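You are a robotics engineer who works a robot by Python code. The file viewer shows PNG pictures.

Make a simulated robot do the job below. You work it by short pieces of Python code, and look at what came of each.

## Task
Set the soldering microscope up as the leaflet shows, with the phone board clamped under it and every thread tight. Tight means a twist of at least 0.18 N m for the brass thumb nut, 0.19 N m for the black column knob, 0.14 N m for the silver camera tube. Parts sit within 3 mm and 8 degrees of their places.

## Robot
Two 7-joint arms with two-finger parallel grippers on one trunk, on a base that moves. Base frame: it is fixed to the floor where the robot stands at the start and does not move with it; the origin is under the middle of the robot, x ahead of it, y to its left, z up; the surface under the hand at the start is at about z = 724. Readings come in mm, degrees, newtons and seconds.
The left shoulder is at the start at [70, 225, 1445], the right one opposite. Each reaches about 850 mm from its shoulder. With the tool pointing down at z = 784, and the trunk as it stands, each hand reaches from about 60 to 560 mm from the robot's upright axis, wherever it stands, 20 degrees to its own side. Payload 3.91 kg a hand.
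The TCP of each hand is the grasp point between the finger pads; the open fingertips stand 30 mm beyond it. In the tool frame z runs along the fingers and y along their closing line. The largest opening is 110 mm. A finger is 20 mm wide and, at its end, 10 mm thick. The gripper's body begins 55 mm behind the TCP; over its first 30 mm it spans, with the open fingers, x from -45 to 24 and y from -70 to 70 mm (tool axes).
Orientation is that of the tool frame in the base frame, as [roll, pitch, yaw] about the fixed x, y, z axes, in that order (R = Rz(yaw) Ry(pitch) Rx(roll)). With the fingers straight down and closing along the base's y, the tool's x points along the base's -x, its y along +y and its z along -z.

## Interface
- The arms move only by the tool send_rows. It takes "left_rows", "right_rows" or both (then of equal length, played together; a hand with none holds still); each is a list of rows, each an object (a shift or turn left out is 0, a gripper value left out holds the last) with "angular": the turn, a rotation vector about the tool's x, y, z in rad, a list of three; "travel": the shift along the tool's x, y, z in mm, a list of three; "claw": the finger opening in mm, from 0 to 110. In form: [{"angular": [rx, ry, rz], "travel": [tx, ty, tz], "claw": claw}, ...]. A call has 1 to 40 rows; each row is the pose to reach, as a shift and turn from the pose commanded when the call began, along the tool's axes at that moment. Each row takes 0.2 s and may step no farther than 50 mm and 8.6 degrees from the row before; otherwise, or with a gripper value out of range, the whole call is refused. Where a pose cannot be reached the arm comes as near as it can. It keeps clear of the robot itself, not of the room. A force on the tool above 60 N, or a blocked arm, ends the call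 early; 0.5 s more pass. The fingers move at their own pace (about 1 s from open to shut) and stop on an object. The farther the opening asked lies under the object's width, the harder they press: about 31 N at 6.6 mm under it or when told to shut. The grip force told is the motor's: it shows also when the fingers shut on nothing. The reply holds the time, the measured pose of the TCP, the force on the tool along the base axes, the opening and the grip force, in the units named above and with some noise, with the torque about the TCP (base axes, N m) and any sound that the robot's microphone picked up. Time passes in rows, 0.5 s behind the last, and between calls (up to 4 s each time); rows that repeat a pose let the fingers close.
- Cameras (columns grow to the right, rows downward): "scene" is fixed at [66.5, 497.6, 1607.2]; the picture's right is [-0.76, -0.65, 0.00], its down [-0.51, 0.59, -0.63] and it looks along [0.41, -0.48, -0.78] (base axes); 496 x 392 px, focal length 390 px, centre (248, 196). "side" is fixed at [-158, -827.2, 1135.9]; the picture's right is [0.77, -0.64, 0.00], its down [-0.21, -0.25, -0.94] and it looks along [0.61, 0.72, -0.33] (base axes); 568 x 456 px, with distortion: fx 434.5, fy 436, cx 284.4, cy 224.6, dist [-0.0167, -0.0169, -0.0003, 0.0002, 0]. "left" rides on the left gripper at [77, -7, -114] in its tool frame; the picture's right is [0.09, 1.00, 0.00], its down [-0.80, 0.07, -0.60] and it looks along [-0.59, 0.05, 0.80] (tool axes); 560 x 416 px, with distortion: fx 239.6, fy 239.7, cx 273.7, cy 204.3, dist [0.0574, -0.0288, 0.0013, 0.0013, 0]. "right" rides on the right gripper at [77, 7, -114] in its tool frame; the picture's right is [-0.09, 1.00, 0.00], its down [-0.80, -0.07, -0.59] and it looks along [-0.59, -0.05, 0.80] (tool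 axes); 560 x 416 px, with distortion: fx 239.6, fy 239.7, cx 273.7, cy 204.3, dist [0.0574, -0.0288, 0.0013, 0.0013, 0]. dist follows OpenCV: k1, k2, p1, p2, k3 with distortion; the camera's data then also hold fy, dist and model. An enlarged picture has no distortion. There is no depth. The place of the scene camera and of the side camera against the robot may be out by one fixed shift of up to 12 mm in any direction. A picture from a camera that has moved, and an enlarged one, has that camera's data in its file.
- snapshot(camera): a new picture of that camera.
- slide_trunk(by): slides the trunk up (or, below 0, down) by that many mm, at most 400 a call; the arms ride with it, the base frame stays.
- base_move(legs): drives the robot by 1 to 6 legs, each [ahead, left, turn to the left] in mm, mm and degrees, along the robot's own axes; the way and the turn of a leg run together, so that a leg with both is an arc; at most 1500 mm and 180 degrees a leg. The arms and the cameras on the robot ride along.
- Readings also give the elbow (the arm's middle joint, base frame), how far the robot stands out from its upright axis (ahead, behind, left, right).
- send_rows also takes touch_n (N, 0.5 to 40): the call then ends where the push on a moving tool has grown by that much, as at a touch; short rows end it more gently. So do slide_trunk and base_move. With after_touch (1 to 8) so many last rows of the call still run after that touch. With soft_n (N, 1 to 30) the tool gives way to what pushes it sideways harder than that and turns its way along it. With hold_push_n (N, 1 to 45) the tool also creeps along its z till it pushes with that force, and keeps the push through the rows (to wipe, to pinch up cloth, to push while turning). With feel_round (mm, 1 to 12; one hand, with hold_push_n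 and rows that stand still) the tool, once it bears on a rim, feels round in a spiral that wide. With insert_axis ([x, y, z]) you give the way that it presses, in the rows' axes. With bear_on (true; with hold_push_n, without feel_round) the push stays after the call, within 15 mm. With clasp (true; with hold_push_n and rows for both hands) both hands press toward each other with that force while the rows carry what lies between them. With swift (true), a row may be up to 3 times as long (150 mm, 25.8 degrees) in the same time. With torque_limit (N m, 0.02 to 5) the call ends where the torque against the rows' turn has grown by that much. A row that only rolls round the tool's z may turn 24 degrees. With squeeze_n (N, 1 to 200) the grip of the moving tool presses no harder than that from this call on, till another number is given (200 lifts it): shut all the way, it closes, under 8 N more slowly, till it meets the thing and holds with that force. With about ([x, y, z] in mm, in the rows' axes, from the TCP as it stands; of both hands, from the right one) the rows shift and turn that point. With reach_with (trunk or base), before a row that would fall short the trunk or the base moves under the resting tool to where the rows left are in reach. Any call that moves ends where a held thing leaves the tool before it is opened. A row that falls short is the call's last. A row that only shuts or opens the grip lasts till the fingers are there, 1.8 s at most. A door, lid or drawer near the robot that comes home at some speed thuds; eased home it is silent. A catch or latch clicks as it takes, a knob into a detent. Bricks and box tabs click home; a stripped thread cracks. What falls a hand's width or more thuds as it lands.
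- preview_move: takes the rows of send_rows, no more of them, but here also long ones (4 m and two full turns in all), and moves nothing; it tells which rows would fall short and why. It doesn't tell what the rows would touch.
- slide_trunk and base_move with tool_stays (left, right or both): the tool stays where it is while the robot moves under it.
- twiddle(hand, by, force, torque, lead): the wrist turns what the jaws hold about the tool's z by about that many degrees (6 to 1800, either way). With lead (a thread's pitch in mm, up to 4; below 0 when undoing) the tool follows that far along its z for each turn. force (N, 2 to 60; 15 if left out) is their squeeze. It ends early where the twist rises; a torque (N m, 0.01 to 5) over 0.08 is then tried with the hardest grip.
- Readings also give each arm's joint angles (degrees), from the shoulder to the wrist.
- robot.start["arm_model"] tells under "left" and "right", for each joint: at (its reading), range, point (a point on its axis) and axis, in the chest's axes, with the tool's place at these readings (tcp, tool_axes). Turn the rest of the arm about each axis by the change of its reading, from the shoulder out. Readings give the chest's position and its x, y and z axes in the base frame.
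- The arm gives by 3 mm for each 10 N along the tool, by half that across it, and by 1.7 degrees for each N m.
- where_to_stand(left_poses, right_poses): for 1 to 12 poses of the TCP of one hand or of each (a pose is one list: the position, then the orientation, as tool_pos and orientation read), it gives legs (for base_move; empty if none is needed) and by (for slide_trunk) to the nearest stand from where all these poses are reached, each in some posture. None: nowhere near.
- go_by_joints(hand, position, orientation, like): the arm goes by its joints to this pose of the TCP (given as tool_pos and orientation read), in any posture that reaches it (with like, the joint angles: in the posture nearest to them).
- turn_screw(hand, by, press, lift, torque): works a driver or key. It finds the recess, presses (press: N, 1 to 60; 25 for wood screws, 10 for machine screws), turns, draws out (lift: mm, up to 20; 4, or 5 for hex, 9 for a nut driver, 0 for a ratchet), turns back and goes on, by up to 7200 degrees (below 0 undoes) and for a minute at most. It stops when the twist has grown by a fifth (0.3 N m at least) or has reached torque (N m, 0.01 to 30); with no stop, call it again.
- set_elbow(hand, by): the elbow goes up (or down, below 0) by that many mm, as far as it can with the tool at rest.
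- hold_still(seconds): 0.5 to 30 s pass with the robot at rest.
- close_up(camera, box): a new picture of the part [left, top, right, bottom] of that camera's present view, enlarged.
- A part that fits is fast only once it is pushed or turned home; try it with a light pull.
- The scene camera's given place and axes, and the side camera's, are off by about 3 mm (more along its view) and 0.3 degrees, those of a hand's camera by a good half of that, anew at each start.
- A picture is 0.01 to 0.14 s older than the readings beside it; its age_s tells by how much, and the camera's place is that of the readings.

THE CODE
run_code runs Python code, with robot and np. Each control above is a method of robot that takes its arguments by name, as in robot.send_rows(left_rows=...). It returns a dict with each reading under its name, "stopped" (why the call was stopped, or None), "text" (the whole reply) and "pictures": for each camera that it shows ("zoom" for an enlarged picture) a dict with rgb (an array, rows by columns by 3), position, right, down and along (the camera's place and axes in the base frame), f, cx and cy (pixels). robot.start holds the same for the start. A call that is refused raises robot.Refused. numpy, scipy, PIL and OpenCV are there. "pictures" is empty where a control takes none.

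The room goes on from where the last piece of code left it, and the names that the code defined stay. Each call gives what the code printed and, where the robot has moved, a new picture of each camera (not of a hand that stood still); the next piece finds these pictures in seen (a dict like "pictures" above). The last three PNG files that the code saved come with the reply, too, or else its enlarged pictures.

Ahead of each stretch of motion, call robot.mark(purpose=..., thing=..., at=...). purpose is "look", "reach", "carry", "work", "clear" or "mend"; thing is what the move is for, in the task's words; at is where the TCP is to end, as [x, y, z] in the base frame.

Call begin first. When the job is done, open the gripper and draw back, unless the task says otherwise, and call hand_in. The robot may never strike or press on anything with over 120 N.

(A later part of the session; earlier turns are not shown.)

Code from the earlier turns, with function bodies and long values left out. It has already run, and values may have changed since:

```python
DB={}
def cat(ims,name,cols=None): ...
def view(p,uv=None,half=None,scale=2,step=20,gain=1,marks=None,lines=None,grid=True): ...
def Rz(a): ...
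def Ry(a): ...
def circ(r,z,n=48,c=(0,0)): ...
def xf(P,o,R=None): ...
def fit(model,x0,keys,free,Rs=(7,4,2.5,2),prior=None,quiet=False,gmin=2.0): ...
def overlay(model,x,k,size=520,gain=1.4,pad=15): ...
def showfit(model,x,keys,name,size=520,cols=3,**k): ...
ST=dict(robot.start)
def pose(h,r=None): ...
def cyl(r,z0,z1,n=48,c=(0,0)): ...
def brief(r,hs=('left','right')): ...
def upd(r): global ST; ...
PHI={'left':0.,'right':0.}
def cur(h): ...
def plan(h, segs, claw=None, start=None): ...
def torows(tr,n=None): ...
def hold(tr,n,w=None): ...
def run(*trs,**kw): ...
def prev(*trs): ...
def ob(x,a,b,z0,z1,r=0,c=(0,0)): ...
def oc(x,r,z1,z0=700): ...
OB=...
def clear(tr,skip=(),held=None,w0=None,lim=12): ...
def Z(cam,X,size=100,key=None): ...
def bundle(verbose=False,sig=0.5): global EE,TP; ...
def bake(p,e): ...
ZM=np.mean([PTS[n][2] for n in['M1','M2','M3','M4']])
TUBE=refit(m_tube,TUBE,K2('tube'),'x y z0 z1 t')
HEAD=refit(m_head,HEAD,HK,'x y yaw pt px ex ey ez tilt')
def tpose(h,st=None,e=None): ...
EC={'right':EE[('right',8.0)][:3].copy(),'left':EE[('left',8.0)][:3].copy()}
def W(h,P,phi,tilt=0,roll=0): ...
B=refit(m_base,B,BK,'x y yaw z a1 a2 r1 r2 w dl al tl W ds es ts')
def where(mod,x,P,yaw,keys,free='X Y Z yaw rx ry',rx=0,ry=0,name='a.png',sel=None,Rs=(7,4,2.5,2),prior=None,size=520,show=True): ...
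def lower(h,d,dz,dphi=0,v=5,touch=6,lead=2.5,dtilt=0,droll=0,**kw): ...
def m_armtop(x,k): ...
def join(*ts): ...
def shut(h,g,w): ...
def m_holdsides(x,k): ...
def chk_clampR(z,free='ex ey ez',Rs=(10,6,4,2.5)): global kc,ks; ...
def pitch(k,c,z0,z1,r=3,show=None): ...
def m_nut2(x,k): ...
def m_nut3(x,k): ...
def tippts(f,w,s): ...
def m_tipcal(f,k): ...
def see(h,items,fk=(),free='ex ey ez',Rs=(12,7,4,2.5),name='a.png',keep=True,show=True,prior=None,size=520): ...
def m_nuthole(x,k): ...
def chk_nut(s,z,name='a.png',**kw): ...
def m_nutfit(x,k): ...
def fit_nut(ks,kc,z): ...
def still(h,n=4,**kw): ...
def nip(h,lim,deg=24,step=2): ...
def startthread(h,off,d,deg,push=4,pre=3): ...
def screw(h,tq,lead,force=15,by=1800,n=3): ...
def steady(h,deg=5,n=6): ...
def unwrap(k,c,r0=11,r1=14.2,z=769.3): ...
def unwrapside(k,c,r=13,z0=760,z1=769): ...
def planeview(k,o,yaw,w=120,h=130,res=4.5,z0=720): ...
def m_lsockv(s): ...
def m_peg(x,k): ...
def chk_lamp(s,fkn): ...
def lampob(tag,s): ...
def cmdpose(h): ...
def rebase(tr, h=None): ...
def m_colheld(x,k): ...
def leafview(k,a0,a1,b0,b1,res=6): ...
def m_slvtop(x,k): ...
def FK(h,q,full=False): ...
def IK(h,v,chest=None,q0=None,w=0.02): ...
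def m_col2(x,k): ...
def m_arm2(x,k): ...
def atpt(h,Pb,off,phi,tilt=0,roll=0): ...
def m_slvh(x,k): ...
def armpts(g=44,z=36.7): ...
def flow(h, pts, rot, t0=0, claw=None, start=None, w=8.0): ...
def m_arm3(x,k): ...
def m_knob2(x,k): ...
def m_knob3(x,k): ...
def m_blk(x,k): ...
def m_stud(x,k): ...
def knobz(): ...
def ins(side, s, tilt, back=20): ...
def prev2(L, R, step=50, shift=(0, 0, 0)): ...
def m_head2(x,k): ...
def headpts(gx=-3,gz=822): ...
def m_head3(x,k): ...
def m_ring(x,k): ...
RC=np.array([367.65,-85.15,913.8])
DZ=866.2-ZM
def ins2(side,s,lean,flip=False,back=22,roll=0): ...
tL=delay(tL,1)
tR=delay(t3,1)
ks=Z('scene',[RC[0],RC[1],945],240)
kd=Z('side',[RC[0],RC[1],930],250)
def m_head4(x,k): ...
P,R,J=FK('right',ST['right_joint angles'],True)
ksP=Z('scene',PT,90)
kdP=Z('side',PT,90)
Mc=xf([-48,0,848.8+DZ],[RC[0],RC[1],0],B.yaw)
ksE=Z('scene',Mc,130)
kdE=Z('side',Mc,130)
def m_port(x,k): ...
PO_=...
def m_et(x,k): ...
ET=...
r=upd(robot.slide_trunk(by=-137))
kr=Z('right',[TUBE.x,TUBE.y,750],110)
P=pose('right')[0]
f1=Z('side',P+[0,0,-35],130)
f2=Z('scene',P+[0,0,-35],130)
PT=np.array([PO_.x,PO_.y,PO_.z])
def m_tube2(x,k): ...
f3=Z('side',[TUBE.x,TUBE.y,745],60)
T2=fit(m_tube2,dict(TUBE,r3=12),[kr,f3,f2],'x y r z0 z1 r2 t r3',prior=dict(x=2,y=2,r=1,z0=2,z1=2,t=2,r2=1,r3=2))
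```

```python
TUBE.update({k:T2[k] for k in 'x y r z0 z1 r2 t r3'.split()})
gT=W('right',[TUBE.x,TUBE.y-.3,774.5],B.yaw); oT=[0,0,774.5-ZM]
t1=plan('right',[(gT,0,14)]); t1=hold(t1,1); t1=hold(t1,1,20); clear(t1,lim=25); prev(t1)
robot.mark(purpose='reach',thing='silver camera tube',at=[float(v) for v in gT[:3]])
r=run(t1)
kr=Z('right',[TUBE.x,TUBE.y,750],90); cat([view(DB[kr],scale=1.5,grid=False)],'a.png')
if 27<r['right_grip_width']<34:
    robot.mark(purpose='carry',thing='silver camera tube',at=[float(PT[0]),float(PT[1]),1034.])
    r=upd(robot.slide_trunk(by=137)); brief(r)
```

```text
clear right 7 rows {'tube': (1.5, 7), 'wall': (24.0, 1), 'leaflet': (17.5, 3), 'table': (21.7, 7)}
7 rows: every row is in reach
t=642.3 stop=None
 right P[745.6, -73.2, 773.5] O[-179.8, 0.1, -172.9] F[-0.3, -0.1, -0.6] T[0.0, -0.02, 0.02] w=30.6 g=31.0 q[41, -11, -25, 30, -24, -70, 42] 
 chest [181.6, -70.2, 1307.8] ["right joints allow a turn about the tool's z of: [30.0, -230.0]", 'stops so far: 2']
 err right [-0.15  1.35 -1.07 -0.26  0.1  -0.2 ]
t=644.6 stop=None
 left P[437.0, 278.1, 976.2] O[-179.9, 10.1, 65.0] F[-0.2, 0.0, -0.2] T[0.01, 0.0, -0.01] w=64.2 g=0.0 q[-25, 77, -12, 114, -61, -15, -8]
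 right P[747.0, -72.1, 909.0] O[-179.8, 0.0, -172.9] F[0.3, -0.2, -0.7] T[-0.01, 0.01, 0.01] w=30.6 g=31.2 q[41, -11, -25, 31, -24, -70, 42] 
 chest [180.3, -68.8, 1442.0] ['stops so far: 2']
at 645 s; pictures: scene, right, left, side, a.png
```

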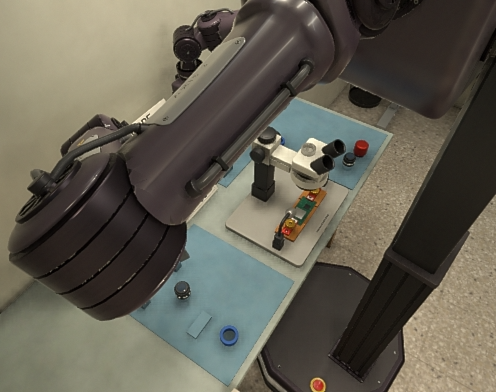

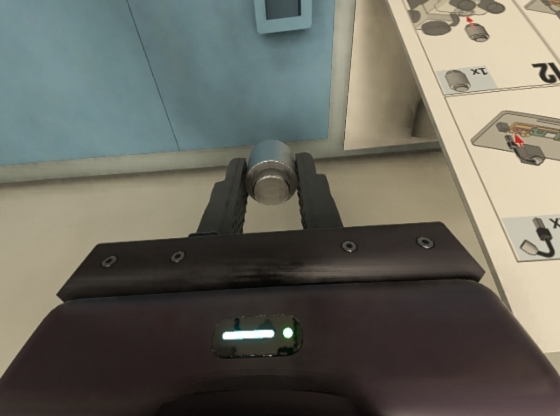

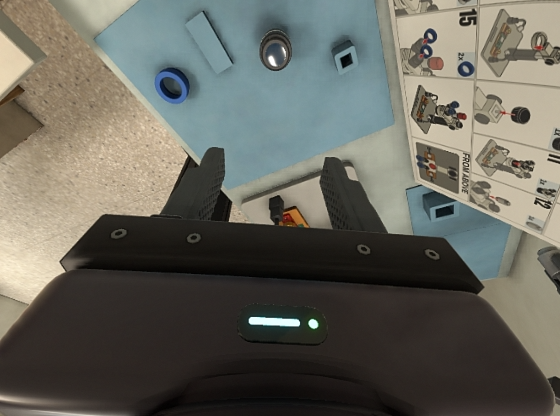

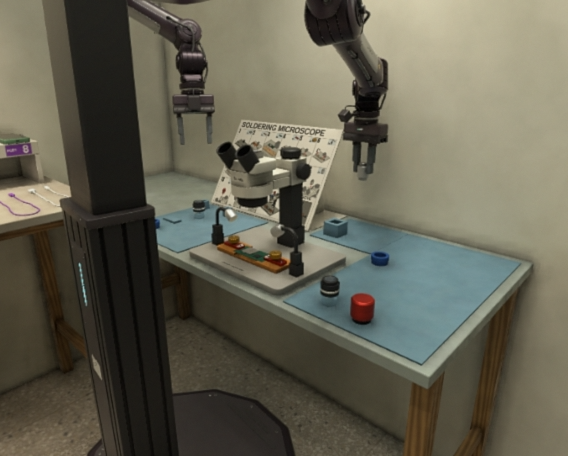

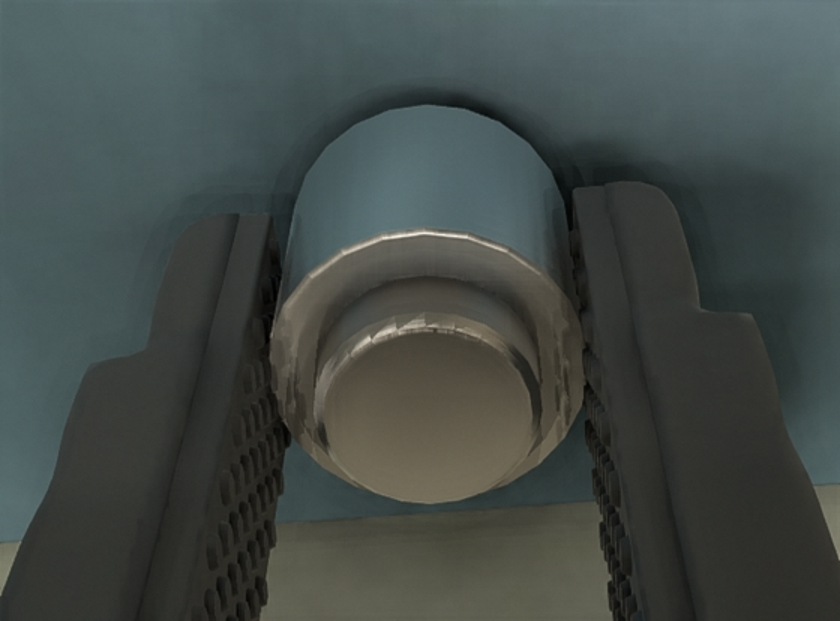

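```python
OB.pop('tube',None); oT=[0,0,50.7]; EC['right']=np.array([0.5,0.3,-0.3])
OB['mPort']=oc(dict(x=PT[0],y=PT[1]),17,PT[2],900); OB['mTubes']=ob(dict(x=ET.x,y=ET.y,yaw=ET.yaw),50,95,960,1001,10,(8,0))
heldT=np.r_[cyl(16,11,41.4,20),circ(12,50.7,20)]
p1=atpt('right',[PT[0],PT[1]-1,PT[2]+5.5],oT,10,0.7)
t=flow('right',[([590,-165,950],0,36),([430,-150,p1[2]+4],2.5,34),(p1+[0,0,4,0,0,0],2.2,22),(p1,.9,3)],[10,0.7,0],t0=8,w=1)
# swing the camera a little further from the forearm in mid-way
n=len(t['X']); t['X'][:,3]-=14*np.sin(np.linspace(0,np.pi,n))**2
clear(t,held=heldT,lim=25); prev(t); print(np.round(t['X'][:,:4]))
```

```text
turn ends at row 13.1, way at 18.9
clear right 19 rows {'leaflet': (15.3, 1), 'mKnobs': (21.8, 9), 'held:mHead': (17.6, 19), 'held:mPort': (5.7, 19), 'held:mTubes': (11.3, 19), 'mTubes': (16.1, 19)}
19 rows: every row is in reach
[[ 747.  -72.  909.    7.]
 [ 743.  -74.  910.    7.]
 [ 724.  -86.  915.    6.]
 [ 694. -103.  923.    4.]
 [ 664. -121.  931.    2.]
 [ 634. -139.  938.   -0.]
 [ 604. -155.  947.   -3.]
 [ 574. -163.  959.   -5.]
 [ 544. -161.  975.   -6.]
 [ 515. -158.  991.   -7.]
 [ 485. -155. 1008.   -6.]
 [ 456. -152. 1024.   -4.]
 [ 433. -148. 1035.   -2.]
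 [ 418. -135. 1038.    0.]
 [ 404. -118. 1038.    2.]
 [ 390. -101. 1038.    5.]
 [ 380.  -88. 1038.    7.]
 [ 378.  -86. 1037.    9.]
 [ 378.  -86. 1035.   10.]
 [ 378.  -86. 1034.   10.]]
at 645 s; pictures: scene, side
```

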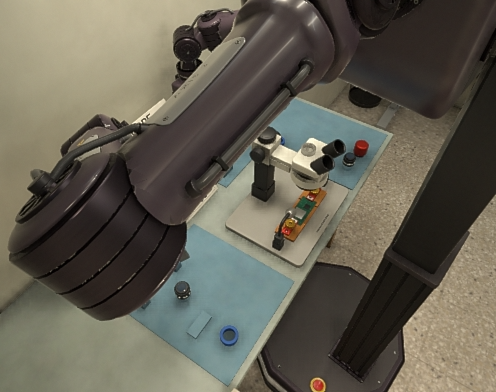

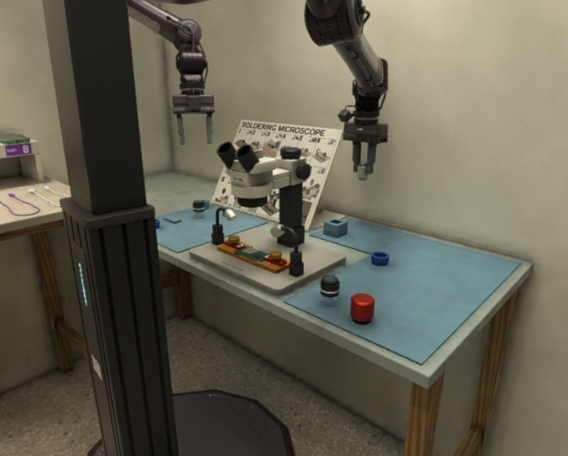

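```python
t0_=flow('right',[([590,-165,950],0,36),([430,-150,p1[2]+4],2.5,34),(atpt('right',[PT[0],PT[1]-1,PT[2]+9.5],oT,0,0.7),2.2,22),(atpt('right',[PT[0],PT[1]-1,PT[2]+5.5],oT,0,0.7),.9,3)],[0,0.7,0],t0=1,w=1)
tx=robot.preview_move(right_rows=torows(t0_))['text']; print(tx)
tt=t0_ if 'every row' in tx else t
robot.mark(purpose='carry',thing='silver camera tube',at=[float(v) for v in tt['X'][-1,:3]])
r=run(tt)
ks=Z('scene',PT+[0,0,20],110); kd=Z('side',PT+[0,0,20],110); kr=Z('right',PT+[0,0,15],110)
cat([view(DB[k],scale=1,grid=False,gain=1.3) for k in(ks,kd,kr)],'a.png',3)
```

```text
turn ends at row 10.6, way at 19.0
every row is in reach
t=649.1 stop=None
 right P[376.3, -89.6, 1035.7] O[-179.9, 0.7, -179.8] F[0.7, 0.5, -0.4] T[-0.01, 0.01, -0.04] w=30.6 g=31.1 q[-27, 6, -36, 127, -47, -106, 80] 
 chest [177.6, -69.6, 1442.8] ["right joints allow a turn about the tool's z of: [130.0, -30.0]", 'stops so far: 2']
 err right [-1.44 -3.96  1.9   0.2   0.   -0.1 ]
at 649 s; pictures: scene, right, side, a.png
```

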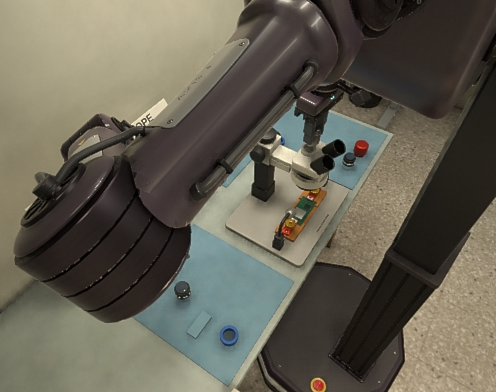

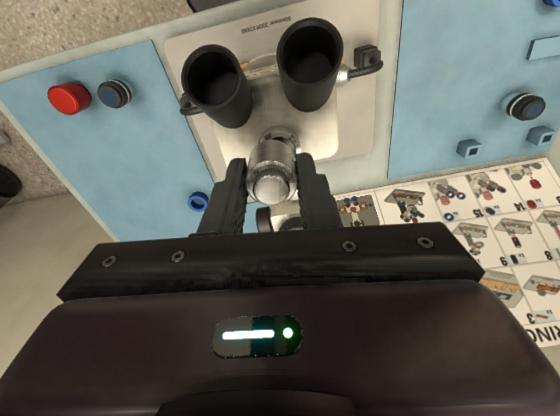

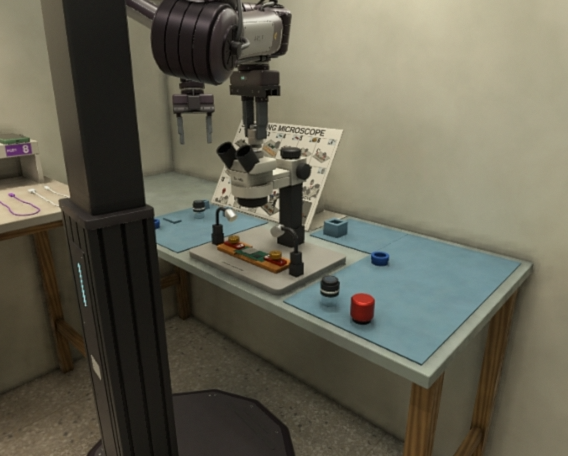

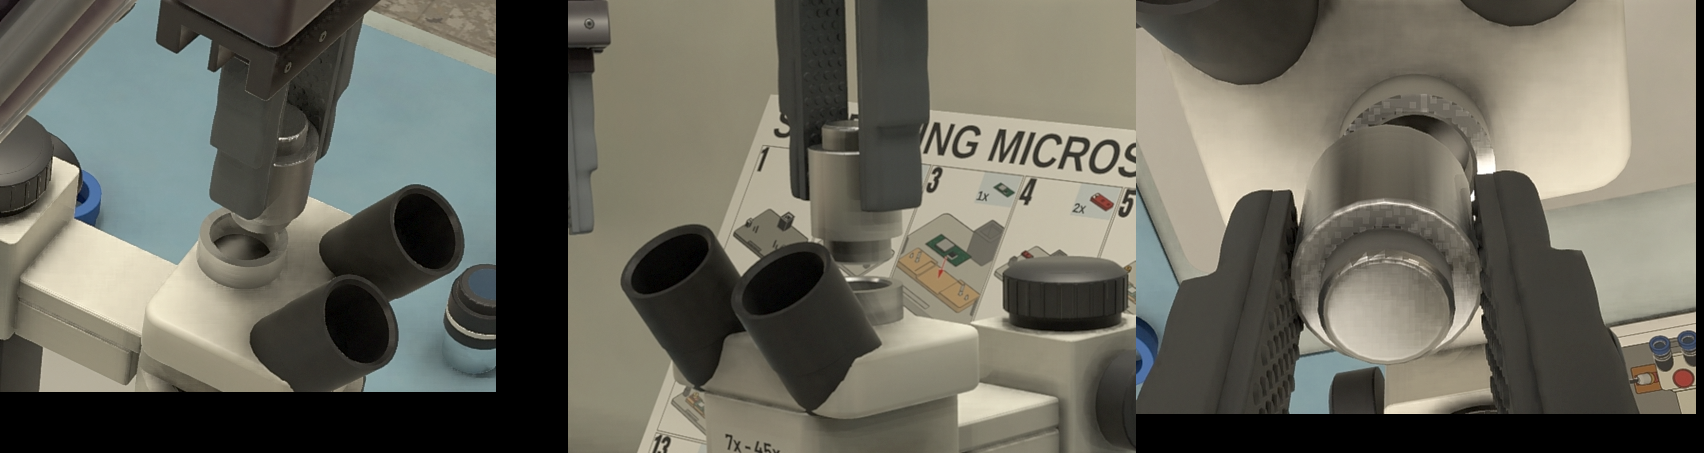

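```python
def m_portH(x,k): return [('loop',xf(circ(x.r,0),[x.x,x.y,x.z]),lambda X,q,p:(X-[x.x,x.y,0])@Rz(B.yaw)[:,0]<-3)]
def m_etH(x,k):
    return [('loop',xf(xf(circ(x.er,0),[0,s*x.ey,0],Ry(-x.tilt)),[x.x,x.y,x.z],x.yaw)) for s in(1,-1)]
def m_tube3(x,k):
    T=lambda P:xf(P,[x.x,x.y,0])
    if k.startswith(('right','left')): return [('hull',T(cyl(x.r,x.z0,x.z1))),('hull',T(cyl(x.r2,x.z1,x.t)))]
    return [('hull',T(cyl(x.r,x.z0,x.z1)),lambda X,q,p:(X[:,2]<x.z0+9)),('hull',T(np.r_[cyl(x.r3,ZM+1,x.z0),circ(x.r3-1,ZM)]),lambda X,q,p:X[:,2]<x.z0-4)]
def meas_tube(show=True):
    ks=Z('scene',PT+[0,0,20],110); kd=Z('side',PT+[0,0,20],110); kr=Z('right',PT+[0,0,20],110); kw=Z('right',(PT+[ET.x,ET.y,ET.z])/2,220)
    e=see('right',[(m_portH,PO_,[kr]),(m_etH,ET,[kw])],fk=[ks,kd],name='b.png',show=show,size=420)
    Pt,Rt=tpose('right'); y=where(m_tube3,TUBE,Pt+Rt@oT,0,[ks,kd,kr],free='X Y Z',ry=-0.7,show=show)
    print('tube-port',y.X-PT[0],y.Y-PT[1],y.Z-PT[2],'in tool',(np.array([y.X,y.Y,y.Z])-Pt)@Rt); return y
y=meas_tube()
```

```text
ex=-0.71(0.05) ey=-0.31(0.06) ez=0.60(0.05) | n 177 med 0.34
ex=-0.30(0.02) ey=-0.00(0.02) ez=0.57(0.05) | n 473 med 0.27
true tool [ 376.    -89.6  1036.27] phi 0.20
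X=376.40(0.03) Y=-89.69(0.02) Z=986.27(0.04) | n 477 med 0.39
in plate axes: u=7.93 v=-5.44 z=986.27 dyaw=-7.36
tube-port -2.4544445924332194 -5.356039992930377 8.967425121208066 in tool [ 0.21 -0.   50.  ]
at 649 s; pictures: b.png, a.png
```

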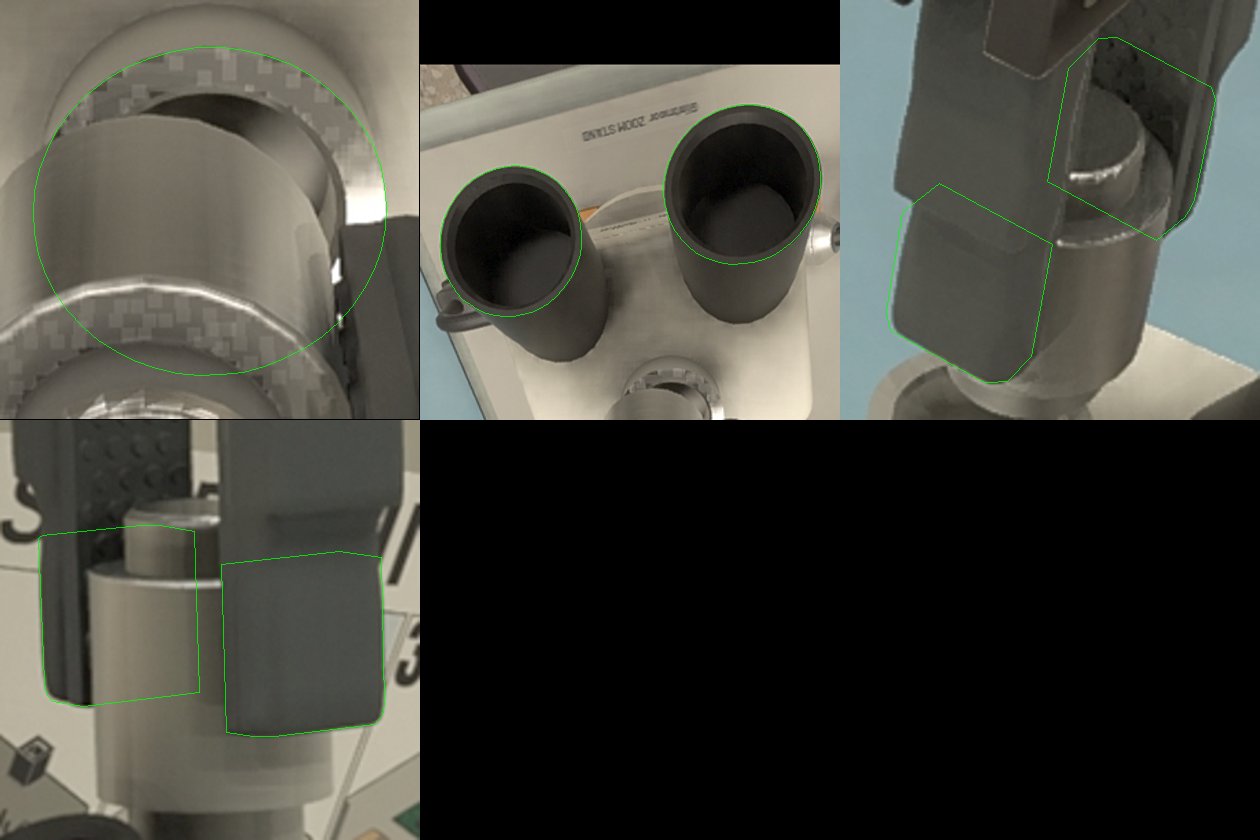

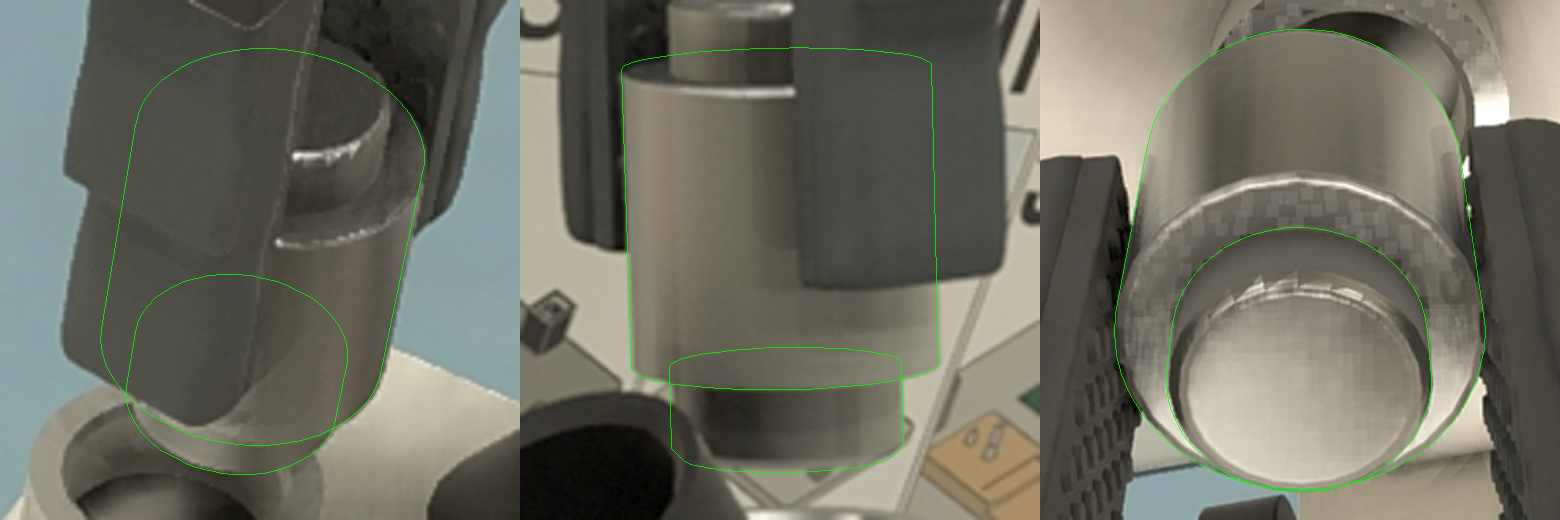

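```python
c=cur('right'); t=plan('right',[(c+[2.3,5.0,-5.5,0,0,0],0,3)]); r=run(t); y=meas_tube(False)
```

```text
t=650.5 stop=None
 right P[378.4, -84.0, 1029.5] O[-179.9, 0.7, -179.8] F[-0.2, -1.3, -0.4] T[0.03, 0.0, -0.01] w=30.6 g=30.7 q[-26, 7, -36, 126, -46, -105, 81] 
 chest [177.6, -69.6, 1442.8] ["right joints allow a turn about the tool's z of: [140.0, -40.0]", 'stops so far: 2']
 err right [-0.2  0.6 -0.7  0.   0.   0. ]
ex=-0.42(0.04) ey=-1.21(0.06) ez=-0.39(0.05) | n 173 med 0.27
ex=-0.33(0.02) ey=-0.91(0.02) ez=-0.47(0.04) | n 477 med 0.23
true tool [ 378.07  -84.91 1029.03] phi 0.20
X=378.49(0.04) Y=-85.00(0.02) Z=978.99(0.06) | n 457 med 0.38
in plate axes: u=10.60 v=-1.05 z=978.99 dyaw=-7.36
tube-port -0.3651257296225481 -0.6642278781931736 1.6905538949084757 in tool [ 0.19 -0.   50.04]
at 650 s; pictures: scene, right, side, 869_zoom.png, 871_zoom.png, 873_zoom.png
```

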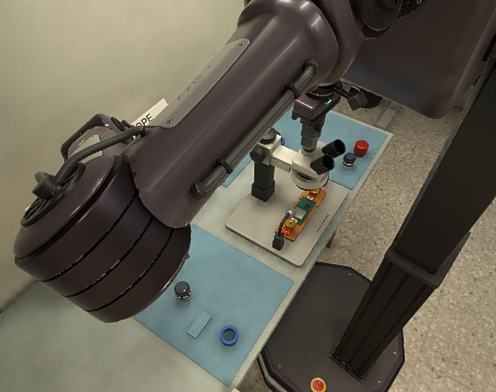

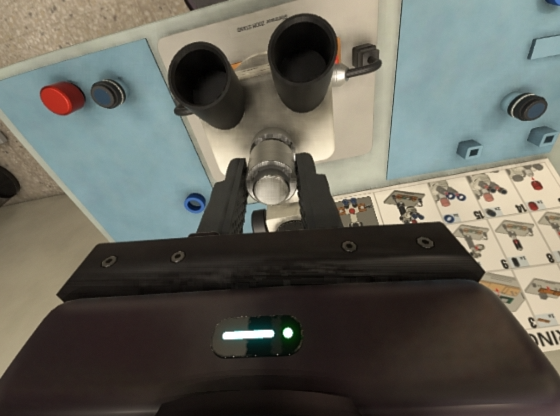

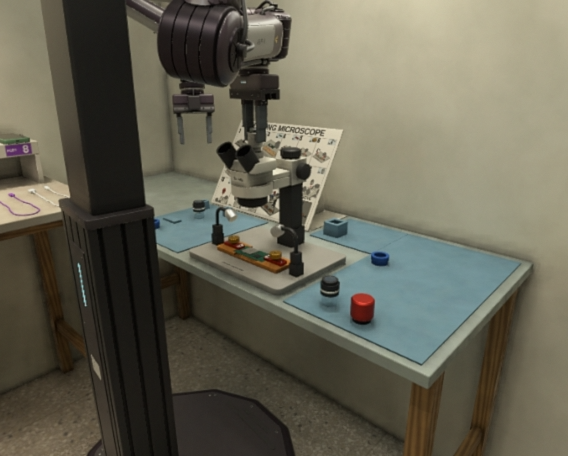

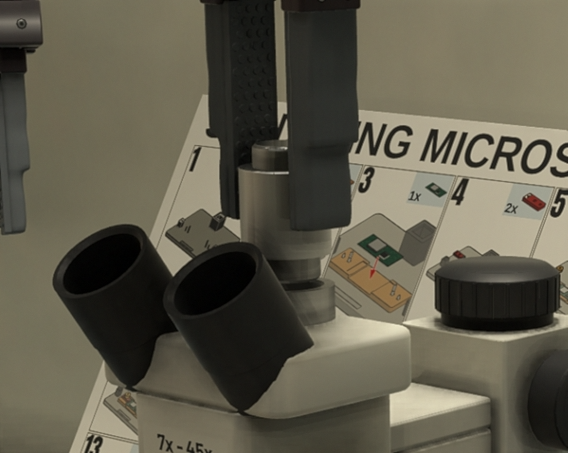

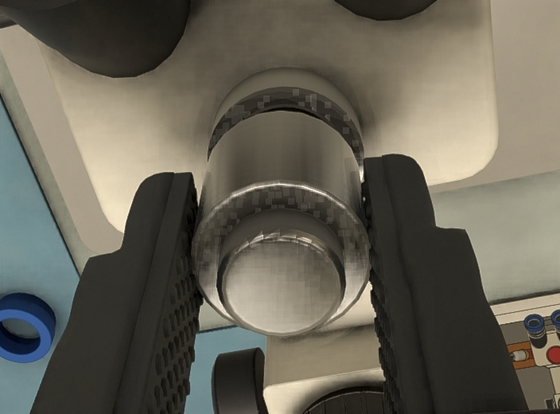

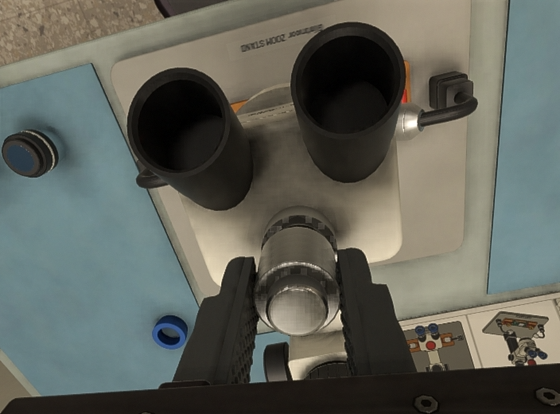

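```python
r=lower('right',[0.45,0.6],13,v=1.5,touch=4,lead=0.8); y=meas_tube(True)
```

```text
t=652.9 stop=stopped in row 10 (right hand): the force on the tool changed by as much as was asked; the commanded pose now lies on the row's line, as far along as the tool got
 right P[378.3, -84.1, 1020.4] O[180.0, 0.8, -179.8] F[-0.5, -1.0, -1.2] T[0.03, -0.02, 0.01] w=30.6 g=31.0 q[-25, 8, -37, 124, -46, -103, 82] 
 chest [177.6, -69.7, 1442.7] ["right joints allow a turn about the tool's z of: [140.0, -40.0]", 'stops so far: 2', "stopped in row 10 (right hand): the force on the tool changed by as much as was asked; the commanded pose now lies on the row's line, as far along as the tool got"]
 err right [-0.55 -0.7   3.9   0.    0.1   0.1 ]
ex=-0.29(0.04) ey=-0.53(0.06) ez=0.01(0.06) | n 168 med 0.25
ex=0.03(0.02) ey=-0.39(0.03) ez=-0.03(0.05) | n 472 med 0.49
true tool [ 378.33  -84.49 1020.37] phi 0.20
X=378.86(0.05) Y=-84.56(0.02) Z=970.14(0.07) | n 420 med 0.37
in plate axes: u=11.02 v=-0.67 z=970.14 dyaw=-7.36
tube-port 0.0009936268544379345 -0.22750045343835268 -7.165408862264144 in tool [ 0.18 -0.07 50.24]
at 653 s; pictures: scene, right, side, b.png, a.png
```

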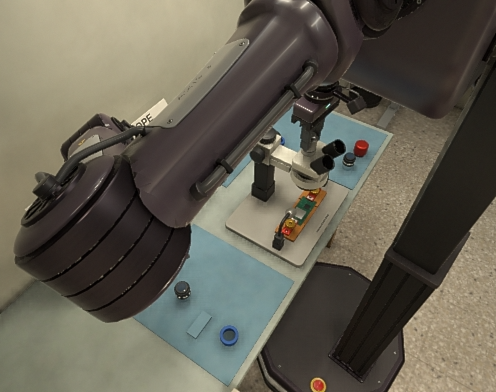

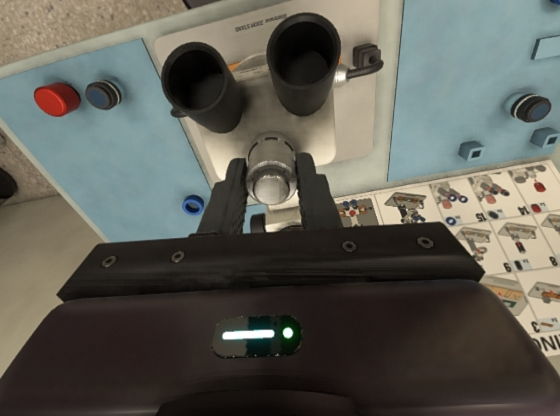

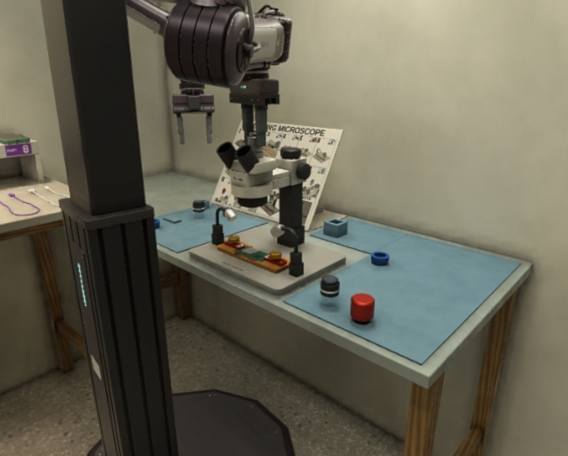

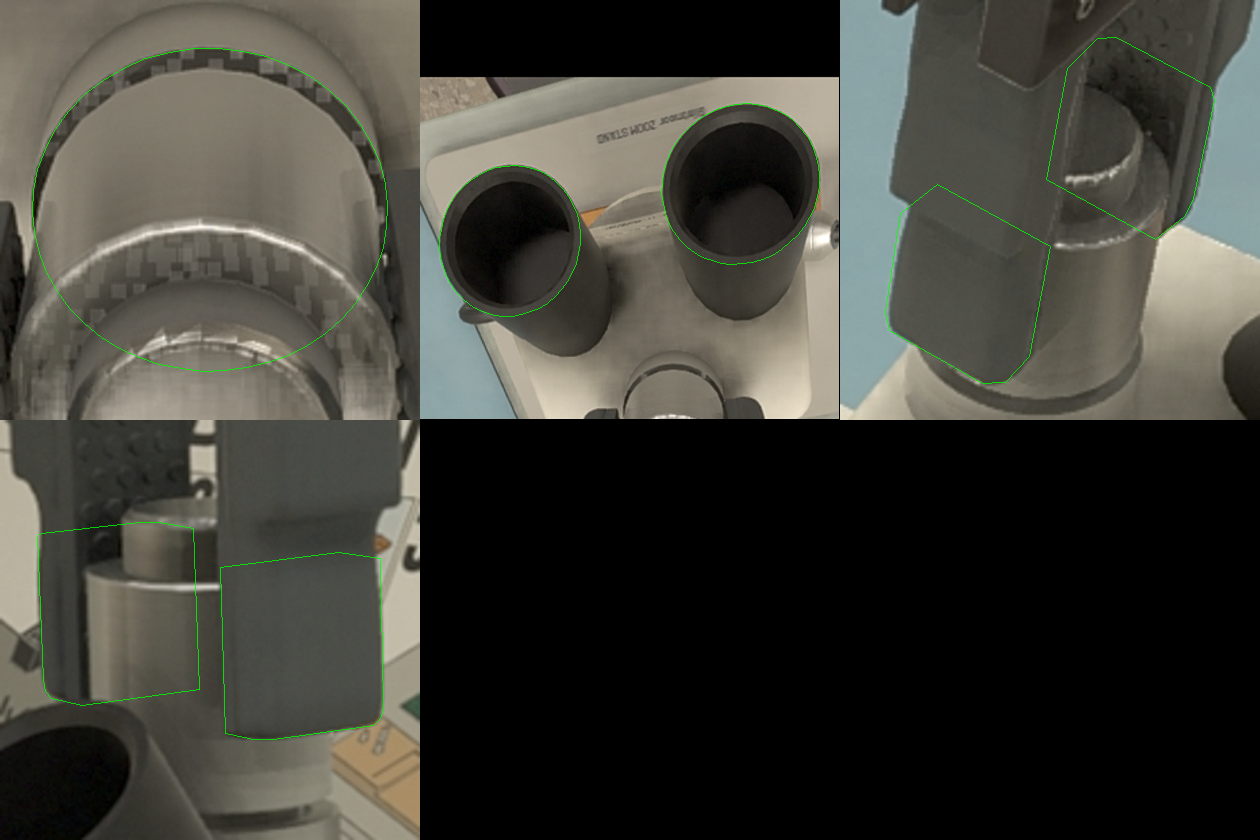

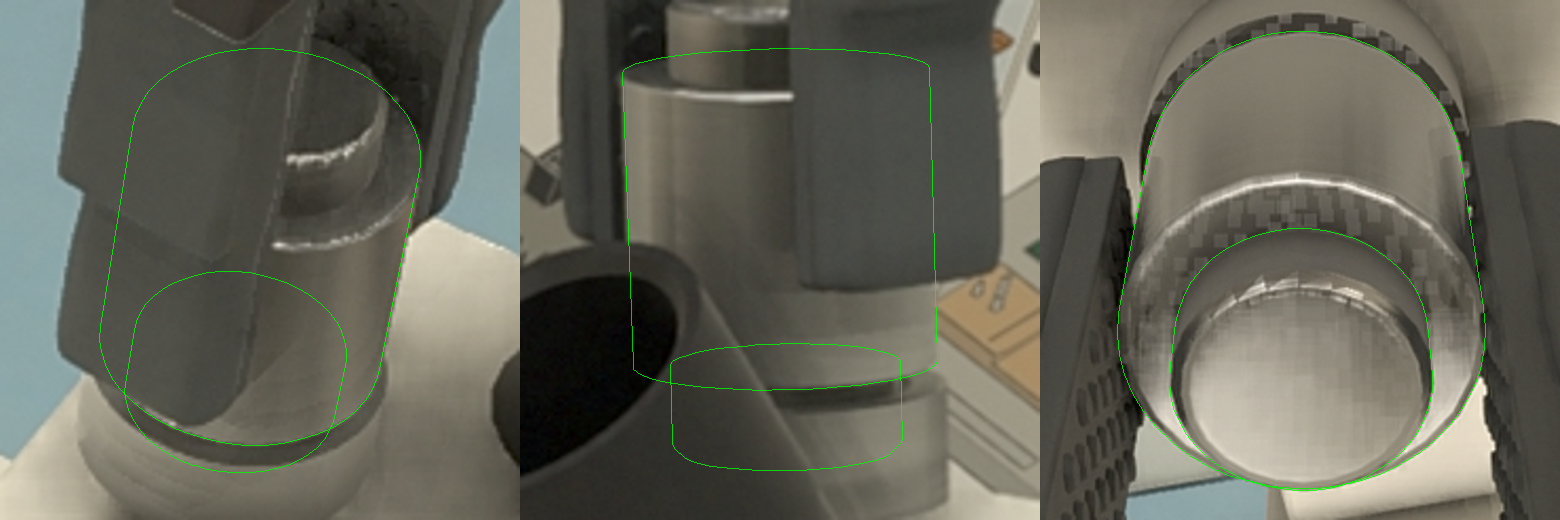

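```python
def spin(h,deg,push,pre=2,step=8.3):
    rows=[dict(angular=[0,0,0])]*pre+[dict(angular=[0,0,float(np.radians(a))]) for a in np.linspace(0,deg,int(np.ceil(abs(deg)/step))+1)[1:]]
    print(robot.preview_move(**{h+'_rows':rows})['text'])
    r=upd(robot.send_rows(**{h+'_rows':rows},hold_push_n=push)); PHI[h]-=deg; PHI[h]=cur(h)[3]; brief(r,[h]); return r
def m_tubeS(x,k):
    T=lambda P:xf(P,[x.x,x.y,x.z])
    return [('hull',T(cyl(15.94,0,30.5)),lambda X,q,p:(X[:,2]>x.z+29.5)),('hull',T(cyl(11,30.5,37.4)),lambda X,q,p:(X[:,2]>x.z+33))]
def tubez(z0=979,name='a.png'):
    kd=Z('side',PT+[0,0,20],70); ks=Z('scene',PT+[0,0,15],70)
    x=fit(m_tubeS,dict(x=PT[0]-.4,y=PT[1],z=z0),[kd],'z',Rs=(7,4,2))
    ksE=Z('scene',[ET.x,ET.y,ET.z],130); kdE=Z('side',[ET.x,ET.y,ET.z],130)
    e=fit(m_et,ET,[ksE,kdE],'x y z yaw',Rs=(15,7,4,2))
    cat([view(DB[kd],scale=1,grid=False,gain=1.3),view(DB[ks],scale=1.1,grid=False,gain=1.3),overlay(m_et,e,ksE,450)],name,3); return x,e
robot.mark(purpose='work',thing='silver camera tube',at=[float(PT[0]),float(PT[1]),1018.])
r=spin('right',110,4); x,e=tubez()
```

```text
every row is in reach
t=656.5 stop=None
 right P[378.0, -84.4, 1019.9] O[179.0, -0.6, 70.5] F[0.2, 1.6, 3.3] T[0.06, -0.01, 0.02] w=30.6 g=30.9 q[-15, 21, -54, 126, -7, -100, 172] 
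 chest [177.8, -69.8, 1442.8] ["right joints allow a turn about the tool's z of: [30.0, -150.0]", 'stops so far: 2']
z=979.35(0.10) | n 49 med 0.82
x=317.76(0.03) y=-92.35(0.05) z=989.04(0.03) yaw=7.08(0.06) | n 286 med 0.14
at 656 s; pictures: scene, right, side, a.png
```

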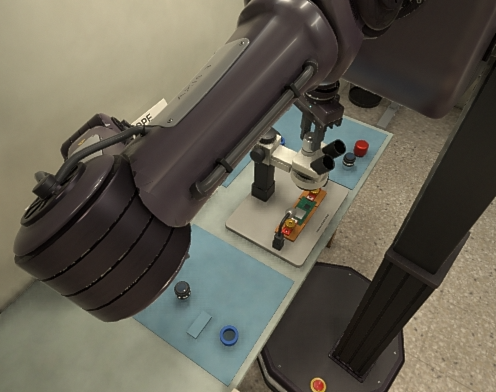

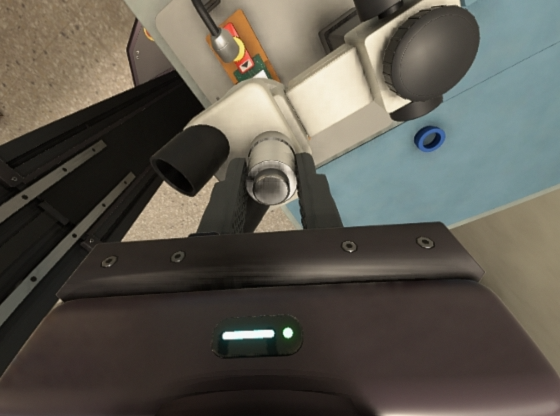

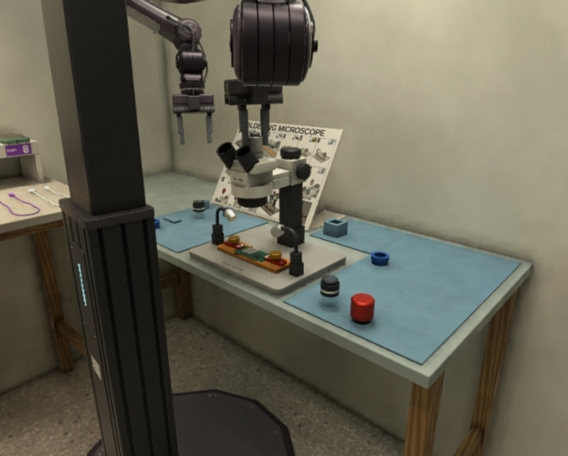

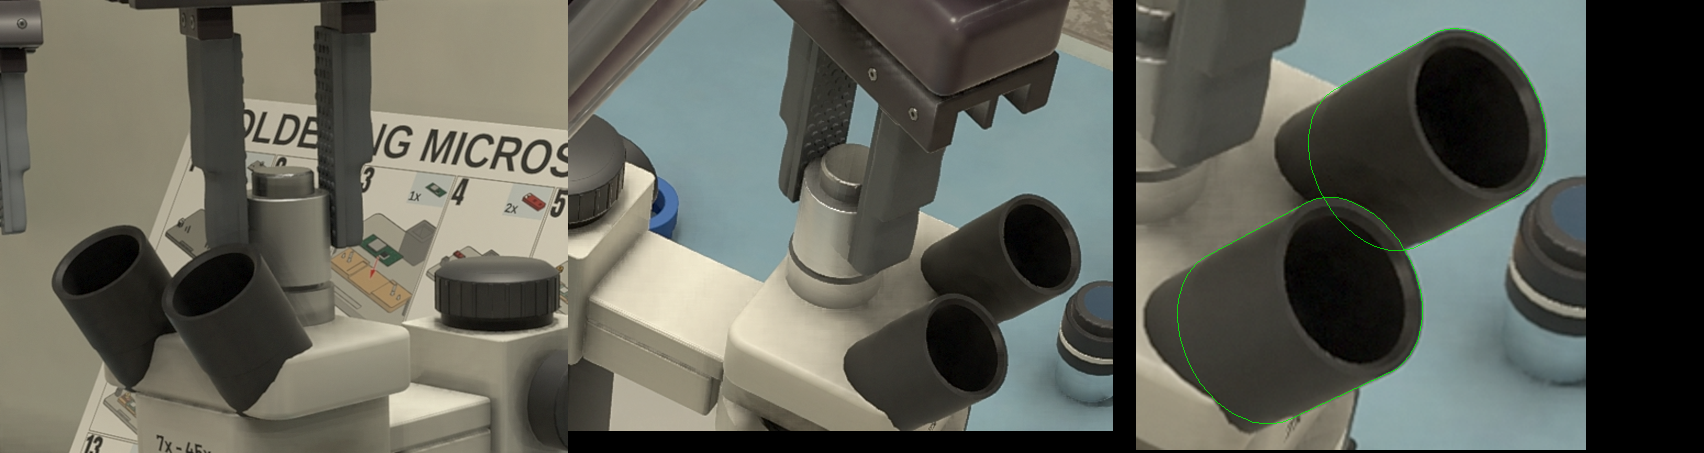

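```python
r=screw('right',0.20,1.0,force=15,by=1440,n=1); print(r['text'][-200:]); x,e=tubez(978)
```

```text
t=720.7 stop=None
 right P[377.8, -83.8, 1018.2] O[179.3, -0.5, 59.3] F[-0.6, 0.0, 0.2] T[0.01, 0.01, -0.03] w=48.1 g=0.0 q[0, 26, -74, 125, 35, -101, 163] 
 chest [178.0, -69.9, 1443.0] ['stops so far: 2', 'fingers rolled: 670.0', 'strokes: 8']
rolled 670.0
336.0, 265.0, 591.0, 406.0]
chest position: [178.0, -69.9, 1443.0]
chest axes: [[1.0, 0.0016, -0.0017], [-0.0016, 1.0, -0.0015], [0.0017, 0.0015, 1.0]]
stops so far: 2
fingers rolled: 670.0
strokes: 8
z=978.26(0.08) | n 46 med 0.71
x=317.51(0.03) y=-91.22(0.05) z=989.21(0.03) yaw=6.35(0.06) | n 283 med 0.12
at 721 s; pictures: scene, right, side, a.png
```

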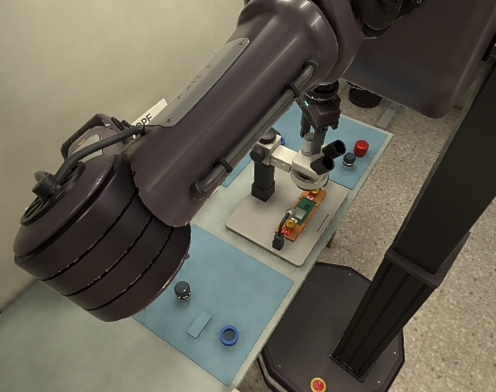

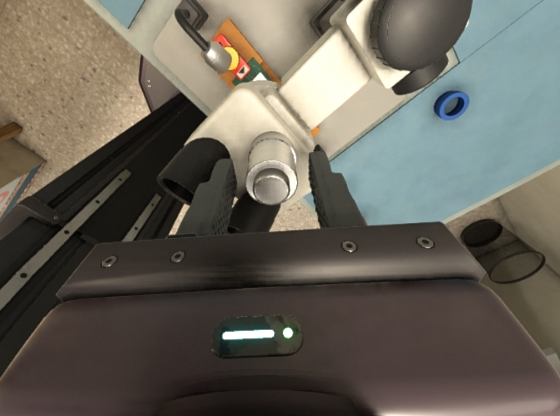

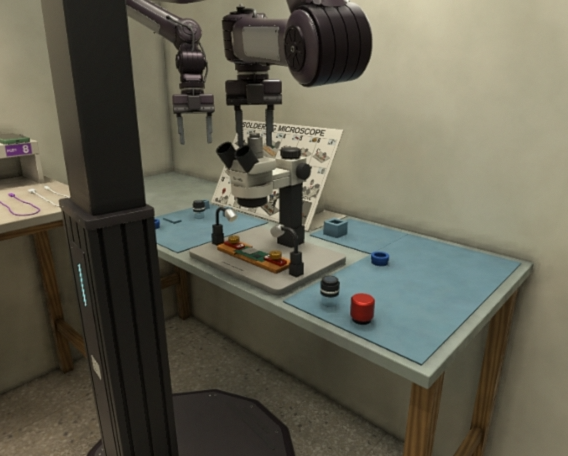

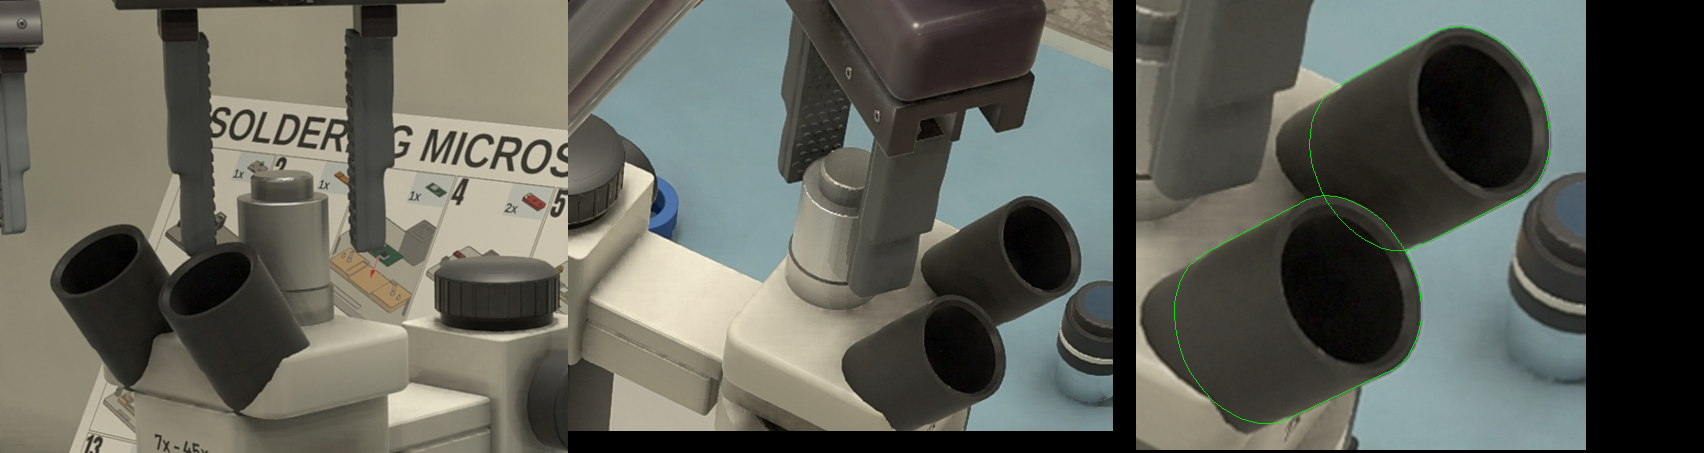

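```python
r=screw('right',0.20,0.8,force=15,by=720,n=1); print(r['text'][-200:]); x,e=tubez(978)
```

```text
t=760.2 stop=the twist at the wrist rose to the torque asked for
 right P[378.1, -83.4, 1018.1] O[179.1, -0.2, 116.3] F[0.4, -0.1, 0.0] T[0.0, 0.0, -0.01] w=48.1 g=0.0 q[-6, 25, -67, 125, 23, -100, 110] 
 chest [177.9, -69.9, 1443.0] ['stops so far: 2', 'fingers rolled: 255.0', 'strokes: 5', 'stopped: the twist at the wrist rose to the torque asked for']
rolled 255.0
43.0]
chest axes: [[1.0, 0.0016, -0.0016], [-0.0016, 1.0, -0.0015], [0.0016, 0.0015, 1.0]]
stops so far: 2
fingers rolled: 255.0
strokes: 5
stopped: the twist at the wrist rose to the torque asked for
z=979.73(0.09) | n 36 med 0.56
x=317.53(0.03) y=-89.88(0.05) z=989.24(0.03) yaw=4.95(0.06) | n 291 med 0.15
at 760 s; pictures: scene, right, side, a.png
```

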